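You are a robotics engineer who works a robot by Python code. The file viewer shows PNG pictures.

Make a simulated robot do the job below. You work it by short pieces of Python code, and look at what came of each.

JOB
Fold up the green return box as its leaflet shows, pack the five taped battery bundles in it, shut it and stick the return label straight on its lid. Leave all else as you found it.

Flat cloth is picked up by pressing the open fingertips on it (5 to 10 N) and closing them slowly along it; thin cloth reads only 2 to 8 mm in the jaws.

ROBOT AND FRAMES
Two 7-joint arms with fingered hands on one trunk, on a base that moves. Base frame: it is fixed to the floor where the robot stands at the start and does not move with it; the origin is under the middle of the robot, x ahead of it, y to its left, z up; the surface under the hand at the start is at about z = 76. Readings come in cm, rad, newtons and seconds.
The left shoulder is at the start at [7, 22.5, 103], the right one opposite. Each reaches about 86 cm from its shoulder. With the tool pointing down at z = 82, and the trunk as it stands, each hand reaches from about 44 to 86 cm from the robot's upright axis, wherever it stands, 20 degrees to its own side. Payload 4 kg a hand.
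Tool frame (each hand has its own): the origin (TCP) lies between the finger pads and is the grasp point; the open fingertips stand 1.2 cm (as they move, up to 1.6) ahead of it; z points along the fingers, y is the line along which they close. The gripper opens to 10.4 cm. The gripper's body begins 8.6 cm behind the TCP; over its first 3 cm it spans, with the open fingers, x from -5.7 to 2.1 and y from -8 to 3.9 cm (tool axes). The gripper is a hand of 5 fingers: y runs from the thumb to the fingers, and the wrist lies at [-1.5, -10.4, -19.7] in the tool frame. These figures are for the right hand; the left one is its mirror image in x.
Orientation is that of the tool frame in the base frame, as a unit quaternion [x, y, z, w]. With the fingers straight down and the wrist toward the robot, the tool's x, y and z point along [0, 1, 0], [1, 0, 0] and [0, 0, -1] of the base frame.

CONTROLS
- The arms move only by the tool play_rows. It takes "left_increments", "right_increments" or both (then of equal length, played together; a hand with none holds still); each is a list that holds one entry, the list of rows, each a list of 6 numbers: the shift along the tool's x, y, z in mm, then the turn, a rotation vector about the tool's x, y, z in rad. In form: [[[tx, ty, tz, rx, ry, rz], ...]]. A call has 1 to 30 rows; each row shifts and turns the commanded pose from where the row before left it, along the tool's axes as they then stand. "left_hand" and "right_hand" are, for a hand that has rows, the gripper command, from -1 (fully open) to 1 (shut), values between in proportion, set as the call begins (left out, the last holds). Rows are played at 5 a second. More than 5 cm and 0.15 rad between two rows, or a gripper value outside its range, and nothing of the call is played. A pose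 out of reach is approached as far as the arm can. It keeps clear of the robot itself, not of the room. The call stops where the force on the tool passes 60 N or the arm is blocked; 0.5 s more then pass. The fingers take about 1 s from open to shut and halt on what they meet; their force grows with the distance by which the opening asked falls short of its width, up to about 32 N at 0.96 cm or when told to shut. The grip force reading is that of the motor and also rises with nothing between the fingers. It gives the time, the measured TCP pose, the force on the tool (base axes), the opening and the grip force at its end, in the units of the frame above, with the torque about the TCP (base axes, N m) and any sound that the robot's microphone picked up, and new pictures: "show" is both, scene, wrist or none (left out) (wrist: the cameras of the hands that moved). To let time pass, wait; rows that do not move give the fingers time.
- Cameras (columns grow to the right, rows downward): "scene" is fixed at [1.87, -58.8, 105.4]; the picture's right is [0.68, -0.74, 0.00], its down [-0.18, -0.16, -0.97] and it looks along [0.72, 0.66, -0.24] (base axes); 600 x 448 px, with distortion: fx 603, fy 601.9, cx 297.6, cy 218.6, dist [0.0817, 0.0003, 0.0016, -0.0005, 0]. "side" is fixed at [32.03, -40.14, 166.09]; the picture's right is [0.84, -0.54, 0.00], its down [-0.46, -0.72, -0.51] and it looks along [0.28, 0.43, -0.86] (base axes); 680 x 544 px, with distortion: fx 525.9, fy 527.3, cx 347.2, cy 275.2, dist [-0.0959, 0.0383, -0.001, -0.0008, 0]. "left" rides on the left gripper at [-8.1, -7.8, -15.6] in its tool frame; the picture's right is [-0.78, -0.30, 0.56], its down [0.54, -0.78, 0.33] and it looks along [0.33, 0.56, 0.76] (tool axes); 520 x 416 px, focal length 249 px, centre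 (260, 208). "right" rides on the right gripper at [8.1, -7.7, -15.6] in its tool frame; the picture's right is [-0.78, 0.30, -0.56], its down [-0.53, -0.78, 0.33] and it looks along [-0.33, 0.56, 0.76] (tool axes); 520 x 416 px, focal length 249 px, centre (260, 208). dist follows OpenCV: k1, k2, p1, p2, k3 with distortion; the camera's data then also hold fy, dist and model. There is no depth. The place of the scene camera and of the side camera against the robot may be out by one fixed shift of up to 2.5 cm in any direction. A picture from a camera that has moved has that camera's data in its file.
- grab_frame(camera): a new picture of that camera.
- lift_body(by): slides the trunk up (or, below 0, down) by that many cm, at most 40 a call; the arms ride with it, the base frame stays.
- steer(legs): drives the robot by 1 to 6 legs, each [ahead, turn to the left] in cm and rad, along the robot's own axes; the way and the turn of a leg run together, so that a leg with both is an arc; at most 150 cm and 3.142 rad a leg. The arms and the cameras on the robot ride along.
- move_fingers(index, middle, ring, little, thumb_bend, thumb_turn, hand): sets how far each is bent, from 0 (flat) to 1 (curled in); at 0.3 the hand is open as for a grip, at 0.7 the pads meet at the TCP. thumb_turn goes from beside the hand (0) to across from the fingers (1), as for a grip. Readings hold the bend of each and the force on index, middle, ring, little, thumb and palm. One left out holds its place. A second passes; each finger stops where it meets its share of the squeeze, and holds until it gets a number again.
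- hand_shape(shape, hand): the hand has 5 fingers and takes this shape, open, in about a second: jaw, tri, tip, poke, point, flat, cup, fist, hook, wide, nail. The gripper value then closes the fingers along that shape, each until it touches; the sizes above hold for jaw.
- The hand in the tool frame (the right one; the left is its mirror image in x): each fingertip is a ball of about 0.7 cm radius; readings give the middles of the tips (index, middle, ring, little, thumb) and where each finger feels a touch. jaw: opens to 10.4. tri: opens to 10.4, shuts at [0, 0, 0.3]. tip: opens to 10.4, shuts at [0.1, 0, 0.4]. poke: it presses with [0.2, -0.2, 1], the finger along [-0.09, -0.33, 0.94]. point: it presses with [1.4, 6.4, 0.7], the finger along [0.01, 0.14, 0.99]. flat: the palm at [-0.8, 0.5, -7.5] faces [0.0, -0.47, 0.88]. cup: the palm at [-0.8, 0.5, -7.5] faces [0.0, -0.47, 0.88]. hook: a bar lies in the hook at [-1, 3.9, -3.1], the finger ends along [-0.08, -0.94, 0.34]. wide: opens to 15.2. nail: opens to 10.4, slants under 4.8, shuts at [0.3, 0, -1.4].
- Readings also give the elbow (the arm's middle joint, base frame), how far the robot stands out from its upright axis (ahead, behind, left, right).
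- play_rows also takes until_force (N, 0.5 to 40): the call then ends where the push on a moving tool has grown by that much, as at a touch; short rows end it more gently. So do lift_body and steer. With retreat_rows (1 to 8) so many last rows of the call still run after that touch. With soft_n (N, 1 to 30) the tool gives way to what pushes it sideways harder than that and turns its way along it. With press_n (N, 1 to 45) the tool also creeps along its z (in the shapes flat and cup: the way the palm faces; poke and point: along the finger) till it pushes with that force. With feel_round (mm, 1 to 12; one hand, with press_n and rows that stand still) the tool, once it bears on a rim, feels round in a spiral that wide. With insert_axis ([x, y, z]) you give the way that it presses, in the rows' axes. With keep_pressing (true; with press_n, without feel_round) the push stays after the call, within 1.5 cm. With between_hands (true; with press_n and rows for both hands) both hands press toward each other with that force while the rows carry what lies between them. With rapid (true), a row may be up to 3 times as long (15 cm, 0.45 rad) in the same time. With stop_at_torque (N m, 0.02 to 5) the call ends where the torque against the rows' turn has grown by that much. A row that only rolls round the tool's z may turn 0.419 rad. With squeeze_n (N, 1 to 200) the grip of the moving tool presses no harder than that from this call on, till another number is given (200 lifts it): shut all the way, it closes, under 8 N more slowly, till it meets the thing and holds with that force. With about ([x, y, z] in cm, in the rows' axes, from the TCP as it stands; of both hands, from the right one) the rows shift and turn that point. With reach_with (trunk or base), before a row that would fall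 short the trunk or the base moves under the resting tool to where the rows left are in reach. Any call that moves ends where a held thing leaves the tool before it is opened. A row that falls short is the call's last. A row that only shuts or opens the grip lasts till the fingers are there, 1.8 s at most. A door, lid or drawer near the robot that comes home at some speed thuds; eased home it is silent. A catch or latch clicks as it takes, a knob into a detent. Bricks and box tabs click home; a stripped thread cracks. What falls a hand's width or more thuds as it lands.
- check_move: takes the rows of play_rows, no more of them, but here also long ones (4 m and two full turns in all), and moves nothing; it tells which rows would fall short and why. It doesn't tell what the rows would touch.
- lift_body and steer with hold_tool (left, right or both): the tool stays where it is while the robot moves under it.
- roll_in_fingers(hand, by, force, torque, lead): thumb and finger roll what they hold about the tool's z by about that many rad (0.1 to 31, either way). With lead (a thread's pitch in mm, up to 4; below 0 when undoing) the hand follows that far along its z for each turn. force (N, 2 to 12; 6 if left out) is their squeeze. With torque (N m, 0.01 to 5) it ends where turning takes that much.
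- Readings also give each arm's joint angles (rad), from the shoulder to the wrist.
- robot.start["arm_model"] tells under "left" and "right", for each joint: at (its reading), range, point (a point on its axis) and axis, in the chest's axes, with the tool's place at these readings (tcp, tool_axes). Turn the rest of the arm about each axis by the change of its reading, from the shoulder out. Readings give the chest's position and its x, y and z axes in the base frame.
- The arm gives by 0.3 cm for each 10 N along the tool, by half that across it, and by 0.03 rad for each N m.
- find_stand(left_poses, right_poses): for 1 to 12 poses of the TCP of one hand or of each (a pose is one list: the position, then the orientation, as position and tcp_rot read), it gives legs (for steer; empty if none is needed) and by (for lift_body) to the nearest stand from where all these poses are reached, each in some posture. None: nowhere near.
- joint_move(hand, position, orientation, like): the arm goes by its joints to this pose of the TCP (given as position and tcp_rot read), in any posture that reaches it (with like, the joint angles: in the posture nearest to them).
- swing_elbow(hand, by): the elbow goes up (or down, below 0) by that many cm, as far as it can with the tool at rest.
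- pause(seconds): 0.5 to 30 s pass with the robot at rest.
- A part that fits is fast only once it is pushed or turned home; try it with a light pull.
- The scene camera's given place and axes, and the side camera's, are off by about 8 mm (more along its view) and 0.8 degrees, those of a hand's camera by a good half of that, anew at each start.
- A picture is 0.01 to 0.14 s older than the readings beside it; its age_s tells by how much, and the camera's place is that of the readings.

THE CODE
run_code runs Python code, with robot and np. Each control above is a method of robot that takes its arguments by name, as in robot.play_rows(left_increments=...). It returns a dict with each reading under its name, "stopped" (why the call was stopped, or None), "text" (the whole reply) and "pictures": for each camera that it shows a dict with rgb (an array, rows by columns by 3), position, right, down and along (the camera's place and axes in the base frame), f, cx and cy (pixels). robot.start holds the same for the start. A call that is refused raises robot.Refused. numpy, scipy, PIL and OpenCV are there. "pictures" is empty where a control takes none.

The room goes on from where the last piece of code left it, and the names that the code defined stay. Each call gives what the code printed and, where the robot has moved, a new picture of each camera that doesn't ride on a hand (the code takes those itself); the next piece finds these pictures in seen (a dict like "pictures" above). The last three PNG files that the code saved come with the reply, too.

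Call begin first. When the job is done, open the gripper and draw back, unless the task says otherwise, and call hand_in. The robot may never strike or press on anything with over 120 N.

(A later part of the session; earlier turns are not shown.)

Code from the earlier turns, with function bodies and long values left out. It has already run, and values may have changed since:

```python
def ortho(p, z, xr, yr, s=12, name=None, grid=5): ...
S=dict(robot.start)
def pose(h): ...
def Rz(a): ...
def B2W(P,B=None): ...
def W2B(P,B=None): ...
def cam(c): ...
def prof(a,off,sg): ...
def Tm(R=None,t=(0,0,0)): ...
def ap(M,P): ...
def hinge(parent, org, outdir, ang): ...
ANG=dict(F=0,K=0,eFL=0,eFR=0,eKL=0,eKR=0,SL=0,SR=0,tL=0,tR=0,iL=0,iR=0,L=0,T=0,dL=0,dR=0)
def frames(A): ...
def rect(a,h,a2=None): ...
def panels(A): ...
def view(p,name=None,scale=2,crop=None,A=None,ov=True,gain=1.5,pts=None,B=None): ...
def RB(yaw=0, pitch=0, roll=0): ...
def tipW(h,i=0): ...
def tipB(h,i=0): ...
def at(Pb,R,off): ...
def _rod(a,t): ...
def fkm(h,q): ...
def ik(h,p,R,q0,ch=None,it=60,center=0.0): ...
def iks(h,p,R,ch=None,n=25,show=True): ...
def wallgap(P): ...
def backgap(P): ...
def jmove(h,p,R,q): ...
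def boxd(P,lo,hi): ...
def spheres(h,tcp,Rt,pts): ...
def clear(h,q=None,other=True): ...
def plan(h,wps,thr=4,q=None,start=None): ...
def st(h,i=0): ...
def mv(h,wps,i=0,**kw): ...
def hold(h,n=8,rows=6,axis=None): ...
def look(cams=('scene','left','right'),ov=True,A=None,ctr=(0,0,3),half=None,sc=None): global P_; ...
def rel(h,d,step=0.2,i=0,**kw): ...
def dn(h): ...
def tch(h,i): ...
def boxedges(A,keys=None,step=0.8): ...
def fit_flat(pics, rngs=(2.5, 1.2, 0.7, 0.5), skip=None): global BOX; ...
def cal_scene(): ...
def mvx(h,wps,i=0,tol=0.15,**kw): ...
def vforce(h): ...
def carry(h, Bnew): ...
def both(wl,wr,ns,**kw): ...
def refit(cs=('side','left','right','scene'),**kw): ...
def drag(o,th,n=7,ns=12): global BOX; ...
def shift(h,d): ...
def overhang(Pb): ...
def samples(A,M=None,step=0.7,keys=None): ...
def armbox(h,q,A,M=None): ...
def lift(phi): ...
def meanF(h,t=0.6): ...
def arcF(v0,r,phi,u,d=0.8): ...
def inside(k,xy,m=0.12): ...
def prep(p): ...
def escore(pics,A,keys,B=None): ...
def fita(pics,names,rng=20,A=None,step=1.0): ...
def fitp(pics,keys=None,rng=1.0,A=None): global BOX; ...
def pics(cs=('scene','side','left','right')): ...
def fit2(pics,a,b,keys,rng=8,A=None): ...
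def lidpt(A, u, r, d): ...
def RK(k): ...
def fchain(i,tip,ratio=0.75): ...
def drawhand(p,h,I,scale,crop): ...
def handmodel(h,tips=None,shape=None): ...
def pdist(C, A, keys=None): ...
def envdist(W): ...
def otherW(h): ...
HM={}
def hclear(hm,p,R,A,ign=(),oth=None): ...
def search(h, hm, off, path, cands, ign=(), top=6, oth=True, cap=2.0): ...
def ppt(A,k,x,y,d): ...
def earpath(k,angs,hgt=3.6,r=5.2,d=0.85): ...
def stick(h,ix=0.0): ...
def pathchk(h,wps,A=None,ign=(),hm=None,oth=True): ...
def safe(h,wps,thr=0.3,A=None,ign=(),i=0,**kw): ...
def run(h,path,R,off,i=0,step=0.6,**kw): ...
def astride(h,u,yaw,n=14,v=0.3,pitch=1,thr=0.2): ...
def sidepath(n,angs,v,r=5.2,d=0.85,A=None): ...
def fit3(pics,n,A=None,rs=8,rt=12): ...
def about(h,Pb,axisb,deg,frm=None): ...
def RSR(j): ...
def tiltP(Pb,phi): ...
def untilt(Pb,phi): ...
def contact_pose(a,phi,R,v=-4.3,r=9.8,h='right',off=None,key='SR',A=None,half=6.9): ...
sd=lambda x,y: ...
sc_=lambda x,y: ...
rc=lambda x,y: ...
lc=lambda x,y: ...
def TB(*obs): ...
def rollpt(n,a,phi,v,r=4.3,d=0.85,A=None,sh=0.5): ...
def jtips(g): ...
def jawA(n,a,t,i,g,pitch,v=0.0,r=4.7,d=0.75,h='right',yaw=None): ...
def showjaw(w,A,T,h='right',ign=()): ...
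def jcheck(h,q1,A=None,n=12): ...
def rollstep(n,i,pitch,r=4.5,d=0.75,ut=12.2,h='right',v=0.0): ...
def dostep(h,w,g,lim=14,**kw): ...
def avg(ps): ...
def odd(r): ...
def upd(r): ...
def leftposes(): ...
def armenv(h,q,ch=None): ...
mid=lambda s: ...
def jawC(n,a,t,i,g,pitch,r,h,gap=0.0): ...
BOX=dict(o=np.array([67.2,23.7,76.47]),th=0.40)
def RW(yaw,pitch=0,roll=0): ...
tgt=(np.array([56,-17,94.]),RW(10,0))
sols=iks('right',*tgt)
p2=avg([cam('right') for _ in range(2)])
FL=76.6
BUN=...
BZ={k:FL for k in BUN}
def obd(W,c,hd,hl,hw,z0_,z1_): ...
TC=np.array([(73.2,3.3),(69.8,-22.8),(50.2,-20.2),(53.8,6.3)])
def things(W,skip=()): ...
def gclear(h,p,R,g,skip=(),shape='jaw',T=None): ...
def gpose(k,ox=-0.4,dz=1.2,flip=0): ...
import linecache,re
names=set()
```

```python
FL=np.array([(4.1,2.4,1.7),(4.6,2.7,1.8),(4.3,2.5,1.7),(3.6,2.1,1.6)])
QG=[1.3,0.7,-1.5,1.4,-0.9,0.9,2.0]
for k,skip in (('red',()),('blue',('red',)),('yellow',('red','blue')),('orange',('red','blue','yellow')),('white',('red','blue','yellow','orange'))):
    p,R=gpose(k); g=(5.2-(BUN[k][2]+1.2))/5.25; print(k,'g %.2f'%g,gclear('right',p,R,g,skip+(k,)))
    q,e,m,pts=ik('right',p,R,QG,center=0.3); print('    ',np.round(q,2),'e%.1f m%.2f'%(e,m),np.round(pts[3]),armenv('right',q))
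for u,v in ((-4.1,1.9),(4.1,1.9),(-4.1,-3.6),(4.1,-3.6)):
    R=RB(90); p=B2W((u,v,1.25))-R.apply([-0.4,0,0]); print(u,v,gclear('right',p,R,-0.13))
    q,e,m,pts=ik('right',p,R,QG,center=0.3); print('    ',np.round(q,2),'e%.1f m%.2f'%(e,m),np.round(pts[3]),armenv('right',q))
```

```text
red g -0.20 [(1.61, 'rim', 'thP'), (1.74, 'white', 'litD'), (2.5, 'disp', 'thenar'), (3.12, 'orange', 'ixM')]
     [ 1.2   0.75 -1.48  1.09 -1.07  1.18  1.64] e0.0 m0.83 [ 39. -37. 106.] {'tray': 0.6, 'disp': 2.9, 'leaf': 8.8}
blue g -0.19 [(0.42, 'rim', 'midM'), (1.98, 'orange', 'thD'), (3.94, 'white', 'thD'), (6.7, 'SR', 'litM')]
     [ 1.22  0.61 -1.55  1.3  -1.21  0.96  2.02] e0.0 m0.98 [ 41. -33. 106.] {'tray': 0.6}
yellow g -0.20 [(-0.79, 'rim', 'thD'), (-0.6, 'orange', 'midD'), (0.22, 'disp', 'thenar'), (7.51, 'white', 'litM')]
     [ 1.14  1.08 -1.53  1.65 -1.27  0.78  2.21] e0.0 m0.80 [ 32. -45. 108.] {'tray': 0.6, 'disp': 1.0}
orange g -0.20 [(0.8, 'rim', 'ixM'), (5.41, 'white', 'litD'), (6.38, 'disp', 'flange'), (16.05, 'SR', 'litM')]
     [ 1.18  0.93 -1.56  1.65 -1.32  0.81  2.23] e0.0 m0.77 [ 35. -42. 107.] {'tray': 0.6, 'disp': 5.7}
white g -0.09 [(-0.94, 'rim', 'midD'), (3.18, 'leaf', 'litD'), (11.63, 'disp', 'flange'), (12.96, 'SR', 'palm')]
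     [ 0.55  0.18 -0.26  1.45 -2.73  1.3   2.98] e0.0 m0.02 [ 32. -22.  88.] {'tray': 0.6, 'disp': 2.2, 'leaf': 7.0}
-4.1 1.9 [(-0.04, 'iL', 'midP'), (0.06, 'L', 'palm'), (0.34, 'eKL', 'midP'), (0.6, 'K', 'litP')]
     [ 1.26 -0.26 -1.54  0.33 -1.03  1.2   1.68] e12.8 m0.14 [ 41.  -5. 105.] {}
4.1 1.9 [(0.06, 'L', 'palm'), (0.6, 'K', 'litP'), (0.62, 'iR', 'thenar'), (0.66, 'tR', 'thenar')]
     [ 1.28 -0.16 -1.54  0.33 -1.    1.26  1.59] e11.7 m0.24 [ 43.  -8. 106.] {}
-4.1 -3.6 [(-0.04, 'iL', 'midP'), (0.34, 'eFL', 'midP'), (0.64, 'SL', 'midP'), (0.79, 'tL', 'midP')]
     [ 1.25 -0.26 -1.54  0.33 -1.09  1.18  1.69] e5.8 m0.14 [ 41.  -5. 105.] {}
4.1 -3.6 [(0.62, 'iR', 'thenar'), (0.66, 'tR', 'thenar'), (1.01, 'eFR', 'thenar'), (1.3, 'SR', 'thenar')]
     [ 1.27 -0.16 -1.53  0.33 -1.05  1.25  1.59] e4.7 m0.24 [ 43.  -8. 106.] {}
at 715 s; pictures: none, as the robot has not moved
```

```python
BUN['yellow'][1:4]=[-12,4.3,5.05]; BUN['white'][1:4]=[121,4.2,4.45]
OX={'red':-0.4,'blue':-0.4,'orange':-0.4,'yellow':-1.0,'white':-0.4}
ORD=['red','blue','yellow','orange','white']
for n,k in enumerate(ORD):
    p,R=gpose(k,OX[k]); g=(5.2-(BUN[k][2]+1.2))/5.25; print(k,'g %.2f'%g,gclear('right',p,R,g,ORD[:n+1]))
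# layout search
HMK={k:handmodel('right',jtips((5.2-(BUN[k][2]+0.7))/5.25),'jaw') for k in BUN}
def layout_score(x,verbose=False):
    worst=9; placed=[]
    for n,k in enumerate(ORD):
        u,v,yw=x[3*n:3*n+3]; _,_,l,w_,h_=BUN[k]; a=np.radians(yw+90)   # angle from the u axis
        ax=np.array([np.cos(a),np.sin(a)]); lf=np.array([-np.sin(a),np.cos(a)])
        C,Rr,nm=HMK[k]; c=np.array([u,v]); xy=c+np.outer(C[:,1],ax)+np.outer(C[:,0]-OX[k],lf); z=1.15-C[:,2]; Wb=np.c_[xy,z]
        lowm=z-Rr<6.7
        dw=np.minimum(10.5-np.abs(xy[:,0]),np.minimum(7.05+xy[:,1],7.05-xy[:,1]))
        d=np.where(z<6.6,dw,np.hypot(np.where(dw>-0.9,np.maximum(dw,0),dw+0.9),z-6.6))-Rr
        dl=(7.35+0.085*(z-6.5))-xy[:,1]-Rr
        s=min(d.min(),dl[z>6].min())
        cor=np.array([c+sx*ax*l/2+sy*lf*w_/2 for sx in(-1,0,1) for sy in(-1,0,1)])
        sb=min(10.5-np.abs(cor[:,0]).max()-1.0,7.05+cor[:,1].min()-1.0,7.05-cor[:,1].max())
        so=9
        for (c2,a2,l2,w2,h2,cor2) in placed:
            so=min(so,(obd(Wb,c2,np.degrees(a2),l2/2,w2/2,0,h2)-Rr).min(),obd(np.c_[cor,np.zeros(9)],c2,np.degrees(a2),l2/2,w2/2,-9,9).min(),obd(np.c_[cor2,np.zeros(9)],c,np.degrees(a),l/2,w_/2,-9,9).min())
        placed.append((c,a,l,w_,h_,cor))
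        if verbose: print(k,np.round([u,v,yw],1),'%.2f %.2f %.2f'%(s,sb,so))
        worst=min(worst,s,sb,so)
    return worst
from scipy.optimize import differential_evolution
import time; t0=time.time()
res=differential_evolution(lambda x:-layout_score(x),[(-7.5,7.5),(-4,4),(-25,95)]*5,maxiter=120,popsize=6,seed=1,polish=False,tol=0)
print(time.time()-t0,-res.fun); layout_score(res.x,True)
```

```text
red g -0.20 [(1.61, 'rim', 'thP'), (1.74, 'white', 'litD'), (2.5, 'disp', 'thenar'), (3.12, 'orange', 'ixM')]
blue g -0.19 [(0.42, 'rim', 'midM'), (1.98, 'orange', 'thD'), (3.94, 'white', 'thD'), (6.7, 'SR', 'litM')]
yellow g -0.06 [(0.13, 'rim', 'litD'), (0.76, 'disp', 'litP'), (2.12, 'orange', 'thD'), (9.35, 'white', 'ixM')]
orange g -0.20 [(0.8, 'rim', 'ixM'), (5.41, 'white', 'litD'), (6.38, 'disp', 'flange'), (16.05, 'SR', 'litM')]
white g -0.04 [(0.57, 'rim', 'thD'), (5.78, 'leaf', 'thD'), (8.84, 'disp', 'cam'), (9.71, 'SR', 'ringP')]
35.16384816169739 -1.0288153411835208
red [ 5.7 -3.8 88.6] -0.91 -0.62 9.00
blue [  1.2  -2.5 -24.9] -0.64 0.13 -0.51
yellow [-1.4  1.9 92.4] 0.72 2.56 -0.88
orange [ 5.1  1.7 93.3] -0.37 1.72 -0.93
white [ -4.7  -2.3 -14.6] -0.58 1.17 -1.03
at 715 s; pictures: none, as the robot has not moved
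```

```python
PL={'red':(-3.8,1.35,0),'orange':(4.1,1.35,0),'blue':(-3.8,-3.0,0),'yellow':(4.1,-3.8,0),'white':(-3.8,1.35,1.45)}
for bx,by,bh,cz in ((10,5,0.25,115),(12,6,0.3,115),(9,8,0.3,112),(12,4,0.15,115),(7,8,0.2,112)):
    ch=(np.array([bx+0.1,by,cz]),Rz(bh)); s=''
    for k in ORD:
        p,R=gpose(k,OX[k]); q0=QG if k!='yellow' else [0.95,1.12,-0.9,2.18,0.9,-1.39,0.9]
        for dz in (0,12):
            q,e,m,pts=ik('right',p+[0,0,dz],R,q0,ch,center=0.3); s+=' %s e%.1f m%.2f'%(k[0],e,m)
    s+=' |'
    for u,v in ((-3.8,1.35),(4.1,-3.8)):
        for yw in (90,0):
            R=RB(yw); p=B2W((u,v,1.25)); q,e,m,pts=ik('right',p,R,QG,ch,center=0.3); s+=' e%.1f m%.2f'%(e,m)
    print(bx,by,bh,s)
```

```text
10 5 0.25  r e0.0 m0.96 r e0.0 m0.80 b e0.0 m0.76 b e0.0 m0.63 y e0.0 m0.19 y e0.0 m0.01 o e0.0 m0.51 o e0.0 m0.37 w e0.0 m0.74 w e0.0 m0.62 | e0.0 m0.28 e30.2 m0.00 e0.0 m0.69 e25.8 m0.00
12 6 0.3  r e0.0 m0.85 r e0.0 m0.72 b e0.0 m0.65 b e0.0 m0.51 y e0.0 m0.11 y e6.1 m0.00 o e0.0 m0.42 o e0.0 m0.27 w e0.0 m0.79 w e0.0 m0.65 | e0.0 m0.52 e32.1 m0.00 e0.0 m0.84 e26.9 m0.00
9 8 0.3  r e0.0 m0.92 r e0.0 m0.70 b e0.0 m0.71 b e0.0 m0.61 y e0.0 m0.14 y e0.0 m0.00 o e0.0 m0.49 o e0.0 m0.38 w e0.0 m0.69 w e0.0 m0.55 | e0.0 m0.54 e28.3 m0.00 e0.0 m0.87 e23.0 m0.00
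12 4 0.15  r e0.0 m0.95 r e0.0 m0.81 b e0.0 m0.73 b e0.0 m0.60 y e0.0 m0.19 y e0.0 m0.02 o e0.0 m0.51 o e0.0 m0.36 w e0.0 m0.75 w e0.0 m0.64 | e0.7 m0.02 e30.0 m0.00 e0.0 m0.53 e27.3 m0.00
7 8 0.2  r e0.0 m0.84 r e0.0 m0.66 b e0.0 m0.88 b e0.0 m0.77 y e0.0 m0.26 y e0.0 m0.13 o e0.0 m0.62 o e0.0 m0.52 w e0.0 m0.61 w e0.0 m0.50 | e0.7 m0.16 e25.4 m0.00 e0.0 m0.65 e21.1 m0.00
at 715 s; pictures: none, as the robot has not moved
```

```python
HM['right']=handmodel('right')
safe('right',[(np.array([56,-12,96.]),RW(50,0))],i=1,thr=2)
p,R=pose('left'); safe('left',[(p+[-3,8,2],R)],i=1,thr=2)
r=upd(robot.steer(legs=[[0,0.5],[7.7,0],[0,-0.345]])) if False else None
print(S['robot x, y, heading'],pose('left')[0],pose('right')[0],S['stands out'],S['left_elbow'])
# where would the hands swing on the way
def swing(h,dx,dth):
    x,y,th=S['robot x, y, heading']; p,R=pose(h); c=np.array([x,y,0]); c2=c+Rz(th+dth).apply([dx,0,0]); return c2+Rz(dth).apply(p-c),Rz(dth)*R
for dx,dth in ((0,0.16),(7,0.16)):
    for h in ('left','right'):
        w=swing(h,dx,dth); print(h,dx,dth,np.round(w[0],1),hclear(HM[h],*w,ANG)[:2])
ch=(np.array([9.4,4.4,115]),Rz(0.28)); s=''
for u,v in ((-3.8,1.35),(4.1,-3.8)):
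    for yw in (90,80):
        R=RB(yw); p=B2W((u,v,1.25)); q,e,m,pts=ik('right',p,R,[0.8,0.3,-0.7,1.1,1.6,-1.2,-1.2],ch,center=0.3); print(np.round(q,2),' e%.1f m%.2f'%(e,m),np.round(pts[3]))
```

```text
path [(9.22, 'disp', 'ringD'), (12.83, 'tray', 'ixD'), (16.73, 'table', 'ixD'), (20.72, 'leaf', 'ringM')]
 plan right margin 0.36 err 0.00 {} q [ 1.04  1.05 -0.9   2.01  1.36 -1.22  0.11] elbow [ 32.1  -44.53 107.13]
  right tipB [ 28.13 -22.24  19.22] F [-0.6, 0.2, 0.6] ff [0.0, 0.0, 0.0, 0.0, 0.0, 0.0] elbow [32.24, -44.5, 106.88] {}
 path [(14.16, 'F', 'ringD'), (14.8, 'SL', 'ringD'), (14.89, 'eFL', 'ringD'), (14.94, 'iL', 'ringD')]
 plan left margin 0.23 err 0.00 {} q [ 0.48  1.13 -0.33  2.28  1.41 -1.26 -0.03] elbow [ 12.11  56.19 102.91]
  left tipB [-12.8  -18.95  18.81] F [0.6, -0.1, -0.4] ff [0.1, 0.1, 0.0, 0.0, 0.1, 0.0] elbow [12.11, 56.18, 102.77] {}
[2.6, 2.39, 0.124] [42.3  29.2  95.46] [ 56.11 -12.04  95.99] [57.6, 27.0, 60.0, 58.1] [12.11, 56.18, 102.77]
left 0 0.16 [37.5 35.2 95.5] [(19.12, 'SL', 'midM'), (19.13, 'F', 'midM')]
right 0 0.16 [57.7 -3.3 96. ] [(14.67, 'tray', 'ixD'), (17.25, 'SR', 'midM')]
left 7 0.16 [44.2 37.1 95.5] [(15.22, 'SL', 'midM'), (15.31, 'F', 'midM')]
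right 7 0.16 [64.4 -1.4 96. ] [(14.67, 'tray', 'ixD'), (15.19, 'SR', 'ixD')]
[ 1.18 -0.14 -1.07  0.39  1.56 -1.23 -1.39]  e0.0 m0.26 [ 50.  -1. 104.]
[ 1.12 -0.02 -1.11  0.67  1.5  -1.12 -1.08]  e0.0 m0.38 [ 51.  -5. 101.]
[ 1.03  0.26 -1.09  1.02  1.55 -1.26 -1.16]  e0.0 m0.66 [ 51. -14.  99.]
[ 0.98  0.3  -1.06  1.14  1.45 -1.18 -0.95]  e0.0 m0.70 [ 51. -16.  98.]
at 718 s; pictures: scene, side
```

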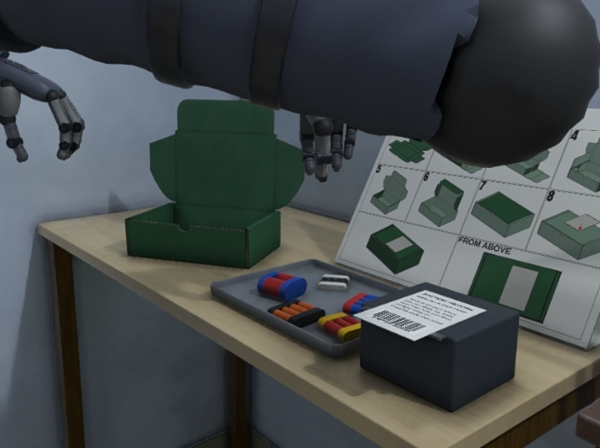

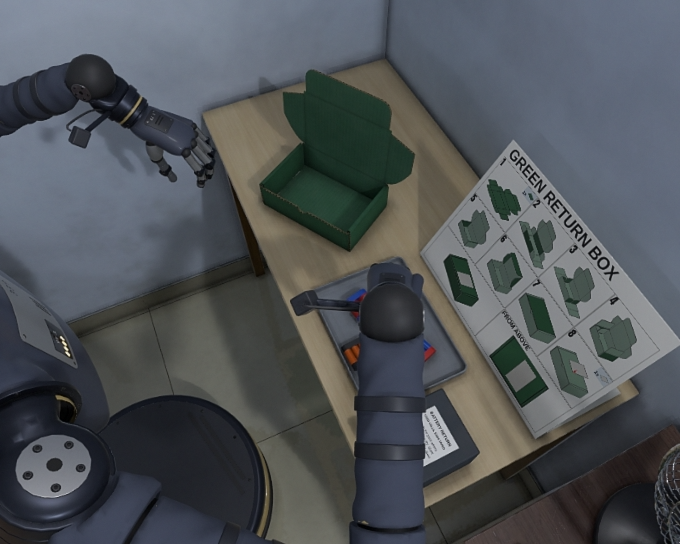

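```python
r=upd(robot.steer(legs=[[0,0.19],[8.5,0]])); print(r['stopped'],S['robot x, y, heading']); st('left',1)
def gval(k,extra=1.2): return float((5.2-(BUN[k][2]+extra))/5.25)
k='red'; p,R=gpose(k,OX[k]); upd(robot.play_rows(right_increments=[[[0]*6]*2],right_hand=gval(k))); HM['right']=handmodel('right')
wps=[(p+[0,0,14],R),(p+[0,0,4],R)]
plan('right',wps+[(p,R)],thr=6)
safe('right',wps,i=1,thr=0.5)
def gview(k,name='z1.png'):
    pc=cam('right'); c,hd,l,w_,h_=BUN[k]; a=np.radians(hd); ax=np.array([np.cos(a),np.sin(a)]); lf=np.array([-np.sin(a),np.cos(a)])
    pts=[np.r_[c+sx*ax*l/2+sy*lf*w_/2,BZ[k]+h_*0.8] for sx in(-1,1) for sy in(-1,1)]
    view(pc,name,3.2,(120,130,440,400),ov=False,pts=pts); return pc
pc=gview(k); print(S['right_joint angles'])
```

```text
None [11.1, 5.26, 0.308]
  left tipB [-21.11 -12.59  18.79] F [0.0, -0.3, -0.3] ff [0.1, 0.0, 0.1, 0.1, 0.1, 0.0] elbow [9.63, 59.46, 103.05] {}
 plan right margin 0.52 err 0.00 {'table': (4.5, 'hand'), 'tray': (0.3, 'hand'), 'disp': (2.9, 'hand')} q [ 0.6   1.25 -0.91  1.64  1.93 -1.09 -1.35] elbow [ 41.5  -41.19 105.9 ]
 path [(0.44, 'tray', 'midD'), (2.86, 'disp', 'thP'), (4.34, 'table', 'midD'), (10.37, 'leaf', 'litD')]
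 plan right margin 0.52 err 0.00 {} q [ 0.65  1.3  -0.88  1.7   1.95 -1.14 -1.29] elbow [ 41.25 -41.84 107.51]
Traceback (most recent call last):
  File "code125", line 6, in <module>
    safe('right',wps,i=1,thr=0.5)
    ~~~~^^^^^^^^^^^^^^^^^^^^^^^^^
  File "code58", line 13, in safe
    if m<thr: raise RuntimeError('path too close')
              ^^^^^^^^^^^^^^^^^^^^^^^^^^^^^^^^^^^^
RuntimeError: path too close
at 721 s; pictures: scene, side
```

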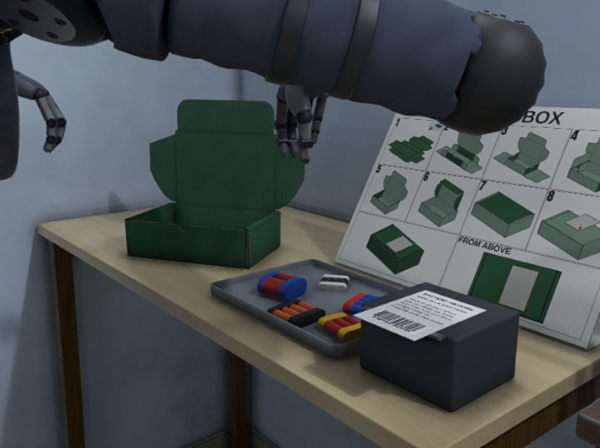

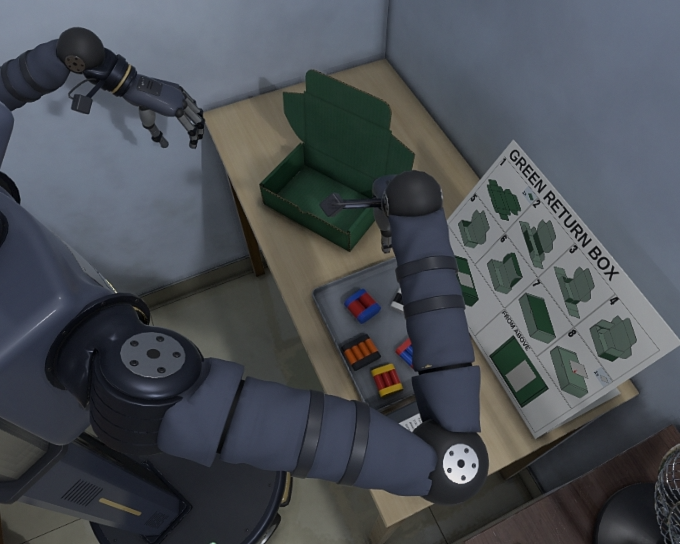

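```python
def gview(k,name='z1.png'):
    pc=cam('right'); c,hd,l,w_,h_=BUN[k]; a=np.radians(hd); ax=np.array([np.cos(a),np.sin(a)]); lf=np.array([-np.sin(a),np.cos(a)])
    pts=[np.r_[c+sx*ax*l/2+sy*lf*w_/2,BZ[k]+h_*0.5] for sx in(-1,1) for sy in(-1,1)]
    view(pc,name,3.2,(120,130,440,400),ov=False,pts=pts); return pc
wps=[(p+[0,0,14],R),(p+[0,0,5],R)]
safe('right',wps,i=1,thr=0.5); pc=gview(k); print(S['right_joint angles'])
```

```text
path [(1.44, 'tray', 'midD'), (2.96, 'disp', 'thP'), (5.34, 'table', 'midD'), (10.87, 'leaf', 'litD')]
 plan right margin 0.52 err 0.00 {} q [ 0.66  1.31 -0.87  1.71  1.96 -1.16 -1.27] elbow [ 41.19 -41.97 107.87]
  right tipB [ 30.61 -17.49   5.91] F [-0.5, 0.1, 0.1] ff [0.1, 0.1, 0.0, 0.1, 0.1, 0.0] elbow [41.04, -41.74, 107.39] {}
[0.627, 1.297, -0.819, 1.702, 1.95, -1.18, -1.274]
at 724 s; pictures: scene, side, z1.png
```

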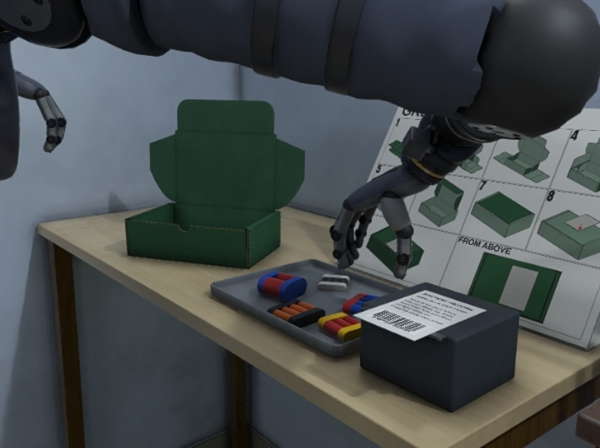

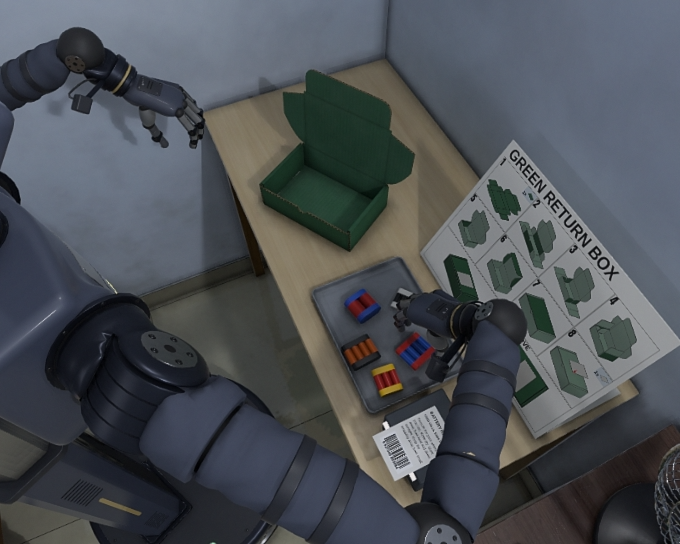

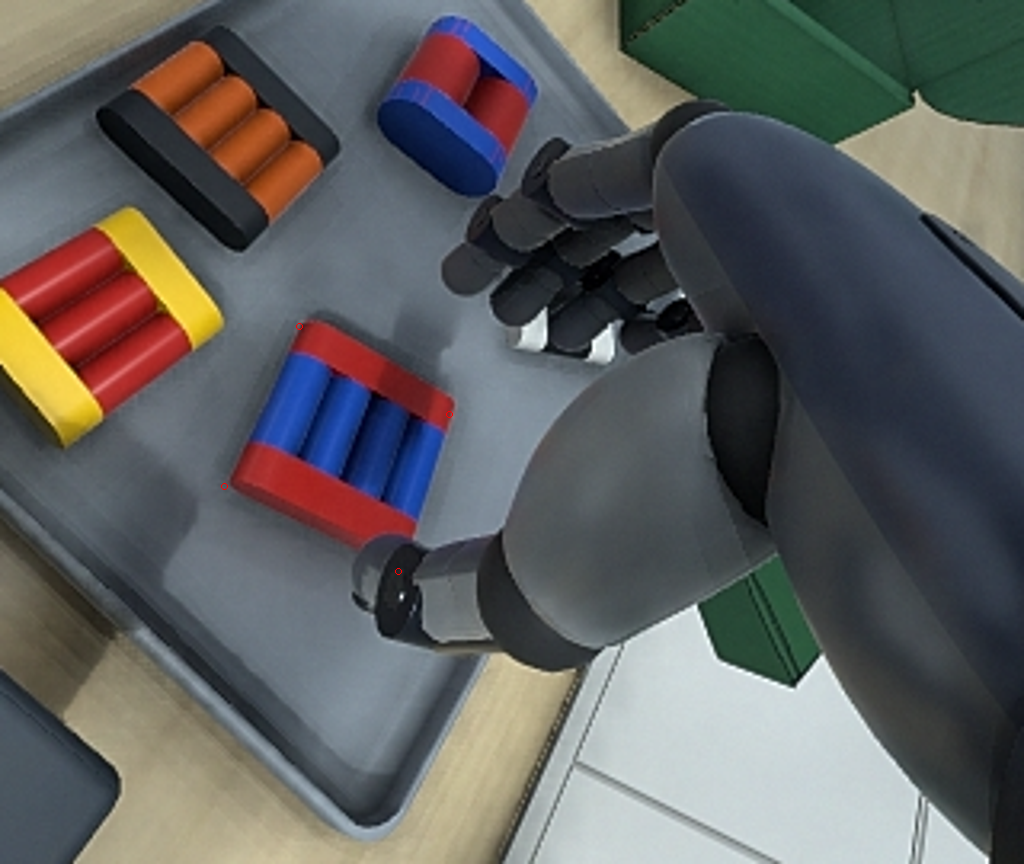

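```python
def pick(k,sq=14,dz=0.08):
    p,R=gpose(k,OX[k])
    mv('right',[(p+[0,0,1.8],R)],i=1,step=1.0,until_force=4)
    r=mv('right',[(p+[0,0,-0.7],R)],i=1,step=0.15,until_force=2.0); zt=pose('right')[0][2]; print('  touch z',zt,'planned',p[2])
    if zt>p[2]+0.5: print('  stopped high'); return False
    mv('right',[(np.r_[p[:2],zt+dz+0.05],R)],i=1,step=0.15)
    r=upd(robot.play_rows(right_increments=[[[0]*6]*4],right_hand=1.0,squeeze_n=sq)); st('right',1); print('  w',S['right_grip_width'],odd(r))
    global ZG; ZG=pose('right')[0][2]
    mv('right',[(pose('right')[0]+[0,0,4],R)],i=1,step=0.7); print('  w',S['right_grip_width']); return True
BUN['red'][0]=np.array([63.8,-14.75])
pick('red'); view(cam('right'),'z1.png',3.2,(120,130,440,400),ov=False)
```

```text
right tipB [ 30.38 -17.67   2.67] F [0.7, 0.0, 0.6] ff [0.0, 0.0, 0.0, 0.0, 0.0, 0.0] elbow [41.33, -41.48, 106.41] {'tray': (2.0, 'hand')}
  ! stopped in row 16 (right hand): the force on the tool changed by as much as was asked; the commanded pose now lies on the row's line, as far along as the tool got ["stopped in row 16 (right hand): the force on the tool changed by as much as was asked; the commanded pose now lies on the row's line, as far along as the tool got"]
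  right tipB [ 30.41 -17.66   0.72] F [0.3, -0.7, 0.3] ff [0.5, 0.1, 0.1, 0.0, 0.0, 0.0] elbow [41.4, -41.19, 105.78] {'tray': (0.0, 'hand'), 'disp': (2.8, 'hand')}
  touch z 77.65 planned 77.8
  right tipB [ 30.48 -17.33   0.57] F [-0.2, -0.7, 0.6] ff [0.0, 0.1, 0.1, 0.0, 0.1, 0.1] elbow [41.51, -40.99, 105.93] {'tray': (0.1, 'hand'), 'disp': (3.0, 'hand')}
  right tipB [ 31.39 -17.52   0.72] F [1.1, -0.3, 0.2] ff [7.4, 3.7, 2.0, 0.0, 13.1, 0.1] elbow [41.51, -40.99, 105.93] {'tray': (0.1, 'hand'), 'disp': (3.0, 'hand')}
  w 4.49 []
  right tipB [ 31.12 -17.63   4.94] F [0.1, -0.5, -0.8] ff [7.4, 3.7, 2.0, 0.0, 13.2, 0.0] elbow [41.26, -41.68, 107.3] {}
  w 4.47
at 733 s; pictures: scene, side, z1.png
```

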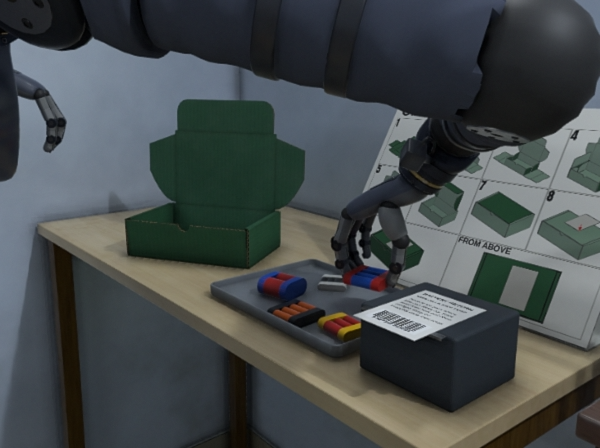

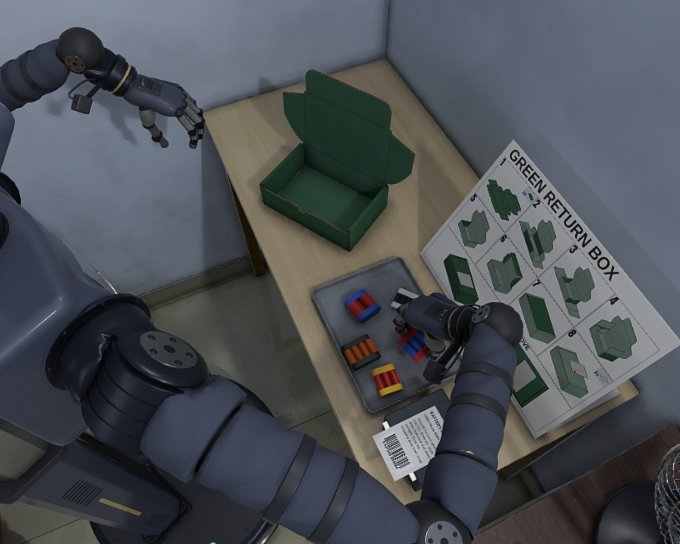

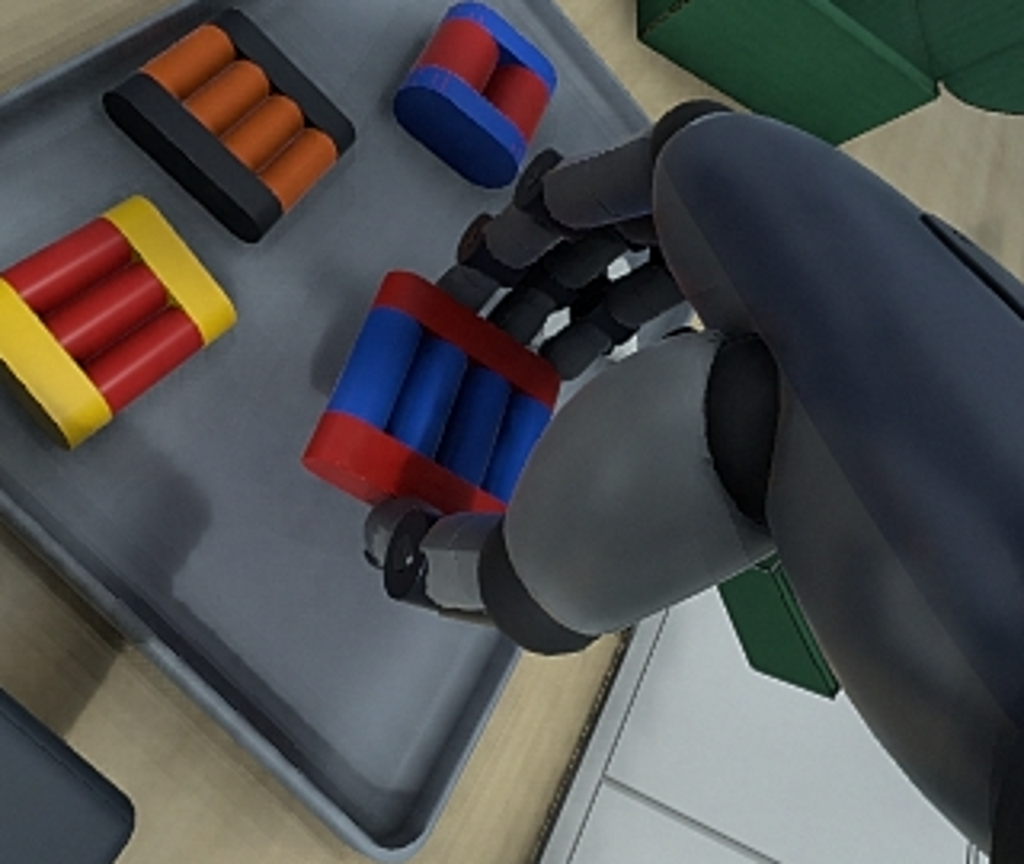

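```python
def topose(k,yw=90):
    u,v,w=PL[k]; R=RB(yw); return B2W((u,v,w+1.15))-R.apply([OX[k],0,0]),R
def carry_to(k,yw=90):
    HM['right']=handmodel('right'); p0,R0=pose('right'); p,R=topose(k,yw); u,v,w=PL[k]
    wps=[(np.r_[p0[:2],90],R0),(B2W((13,-5,12.5)),RB(yw-10)),(B2W((u,min(v,-1),11)),R),(p+[0,0,7-w],R)]
    print('  final',gclear('right',p,R,gval(k,0.6),skip=(k,)))
    safe('right',wps,i=1,thr=0.4,step=2.0); print('  w',S['right_grip_width'],S['right_joint angles'])
def place(k,yw=90,extra=0.6):
    p,R=topose(k,yw); u,v,w=PL[k]
    r=mv('right',[(p+[0,0,0.8],R)],i=1,step=0.8,until_force=3)
    if r['stopped']: return False
    r=mv('right',[(p+[0,0,-0.8],R)],i=1,step=0.15,until_force=2.0); print('  z',pose('right')[0][2]-p[2])
    if not r['stopped'] or pose('right')[0][2]-p[2]>0.45: return False
    r=upd(robot.play_rows(right_increments=[[[0]*6]*3],right_hand=gval(k,extra))); st('right',1); print('  w',S['right_grip_width'],odd(r))
    BUN[k][0]=B2W((u,v,0))[:2]; BUN[k][1]=np.degrees(BOX['th'])+yw; BZ[k]=76.47+w
    p1=pose('right')[0]; mv('right',[(p1+[0,0,2.5],R)],i=1,step=0.5); mv('right',[(B2W((u,min(v,-0.5),10.5)),R)],i=1,step=1.5); return True
PL['red']=(-3.8,1.3,0)
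carry_to('red'); look(('side','right'))
```

```text
final [(0.32, 'iL', 'midP'), (0.65, 'L', 'palm'), (0.7, 'eKL', 'midP'), (1.0, 'SL', 'midP')]
 path [(1.26, 'L', 'palm'), (1.47, 'tray', 'ixD'), (2.38, 'iL', 'midM'), (2.38, 'tL', 'midM')]
 plan right margin 0.51 err 0.00 {} q [ 1.17  0.11 -1.09  0.93  1.55 -1.29 -1.03] elbow [ 54.53  -6.48 102.97]
  right tipB [-6.55  2.01  7.76] F [-0.4, -0.3, -0.4] ff [6.9, 3.8, 1.9, 0.0, 12.7, 0.0] elbow [54.67, -6.48, 103.0] {}
  w 4.36 [1.169, 0.113, -1.093, 0.93, 1.543, -1.29, -1.038]
at 740 s; pictures: scene, side, v_side.png, v_right.png
```

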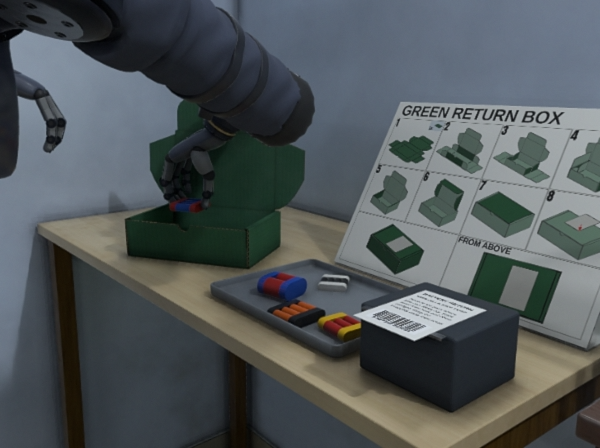

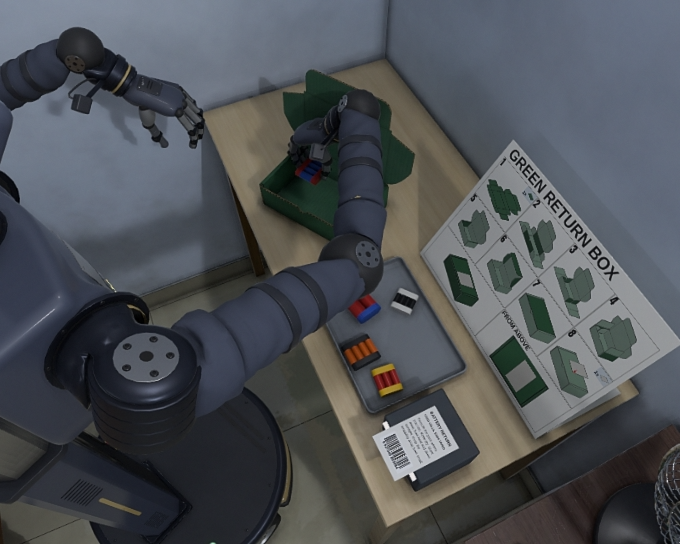

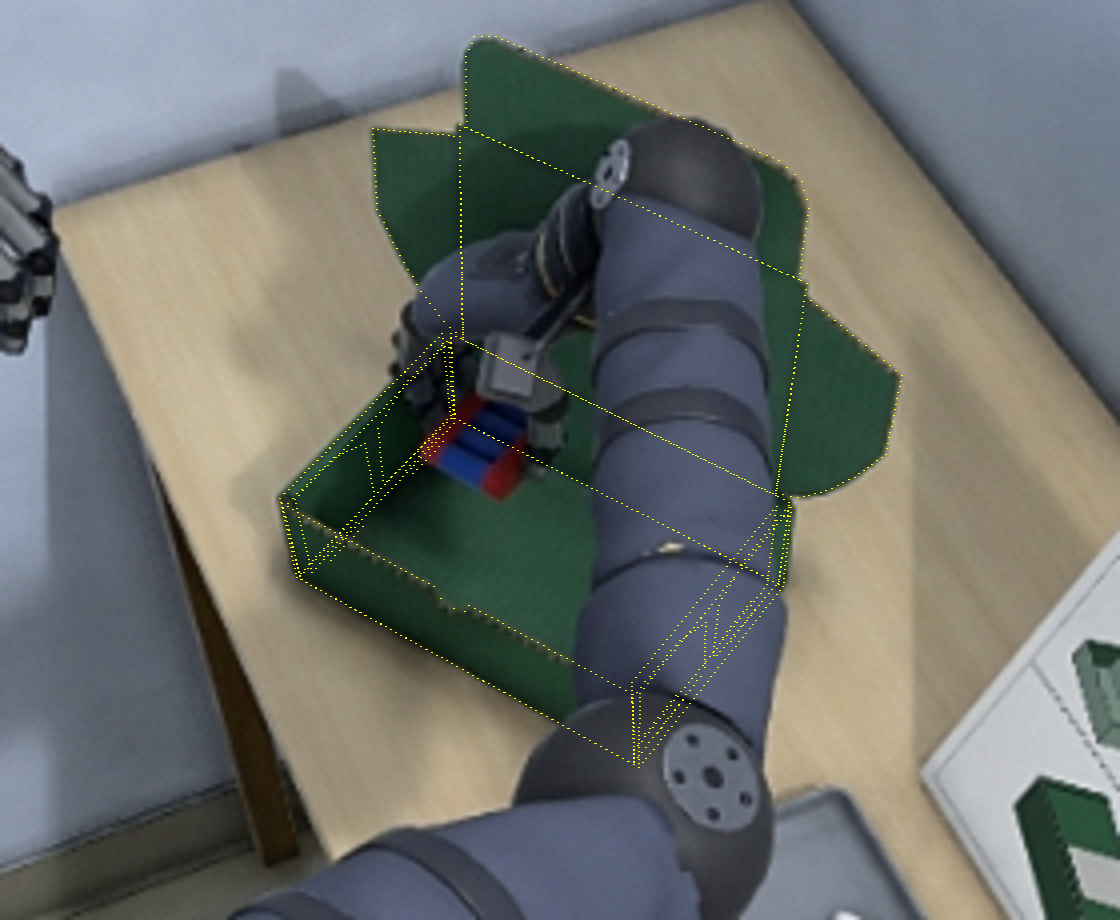

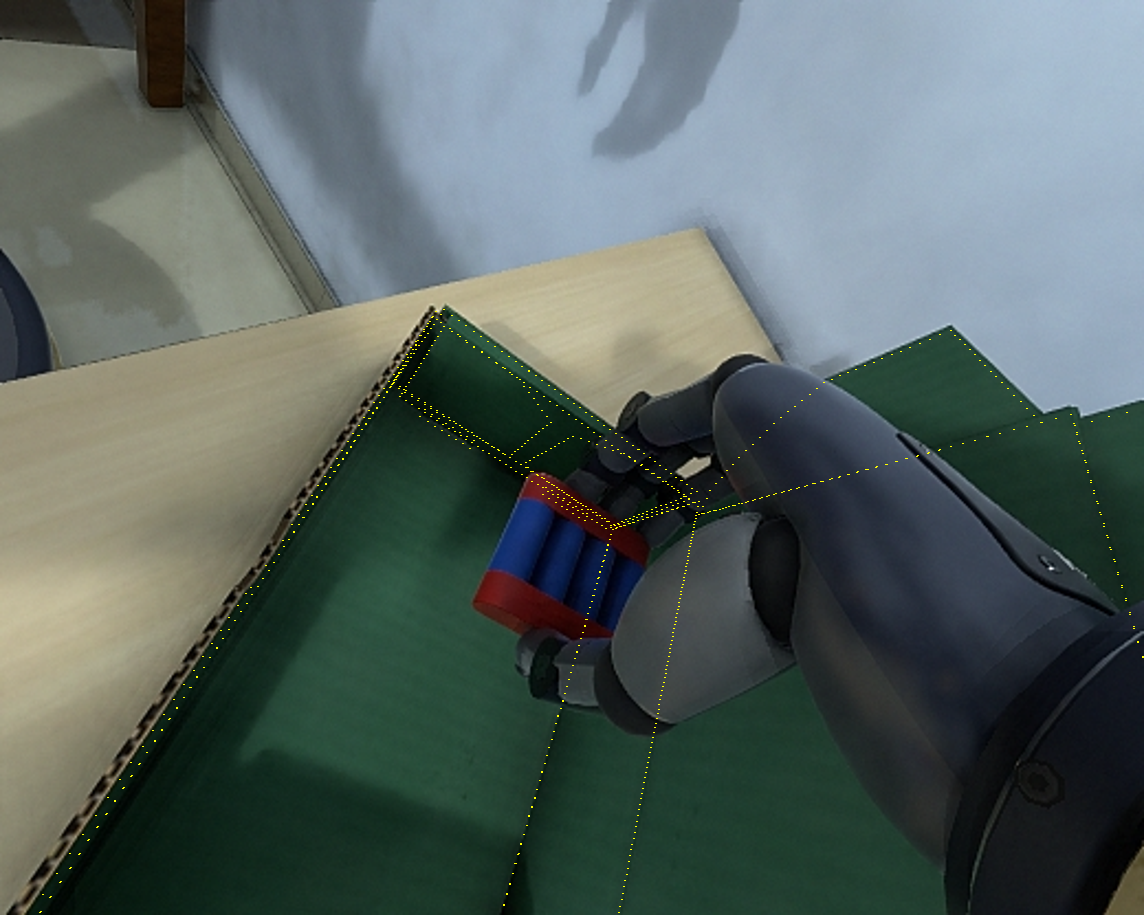

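```python
print(place('red')); look(('side','right'))
```

```text
right tipB [-6.71  1.88  1.47] F [0.0, -0.8, -0.5] ff [7.0, 3.8, 2.0, 0.0, 12.8, 0.0] elbow [53.3, -5.42, 100.59] {}
  ! stopped in row 8 (right hand): the force on the tool changed by as much as was asked; the commanded pose now lies on the row's line, as far along as the tool got ["stopped in row 8 (right hand): the force on the tool changed by as much as was asked; the commanded pose now lies on the row's line, as far along as the tool got"]
  right tipB [-6.68  2.06  0.68] F [0.4, -0.3, 0.9] ff [7.7, 4.5, 1.4, 0.0, 13.6, 0.0] elbow [52.89, -5.04, 100.58] {}
  z -0.10999999999999943
  right tipB [-7.3   2.11  0.57] F [0.1, -0.8, 0.2] ff [0.0, 0.0, 0.1, 0.0, 0.1, 0.0] elbow [52.89, -5.04, 100.58] {}
  w 5.54 []
  right tipB [-7.41  2.    3.23] F [-0.2, 0.0, 0.7] ff [0.0, 0.0, 0.1, 0.0, 0.0, 0.0] elbow [53.14, -5.58, 101.41] {}
  right tipB [-7.25  0.73 10.  ] F [0.3, 0.7, 0.8] ff [0.0, 0.0, 0.0, 0.0, 0.0, 0.0] elbow [54.83, -7.94, 103.1] {}
True
at 749 s; pictures: scene, side, v_side.png, v_right.png
```

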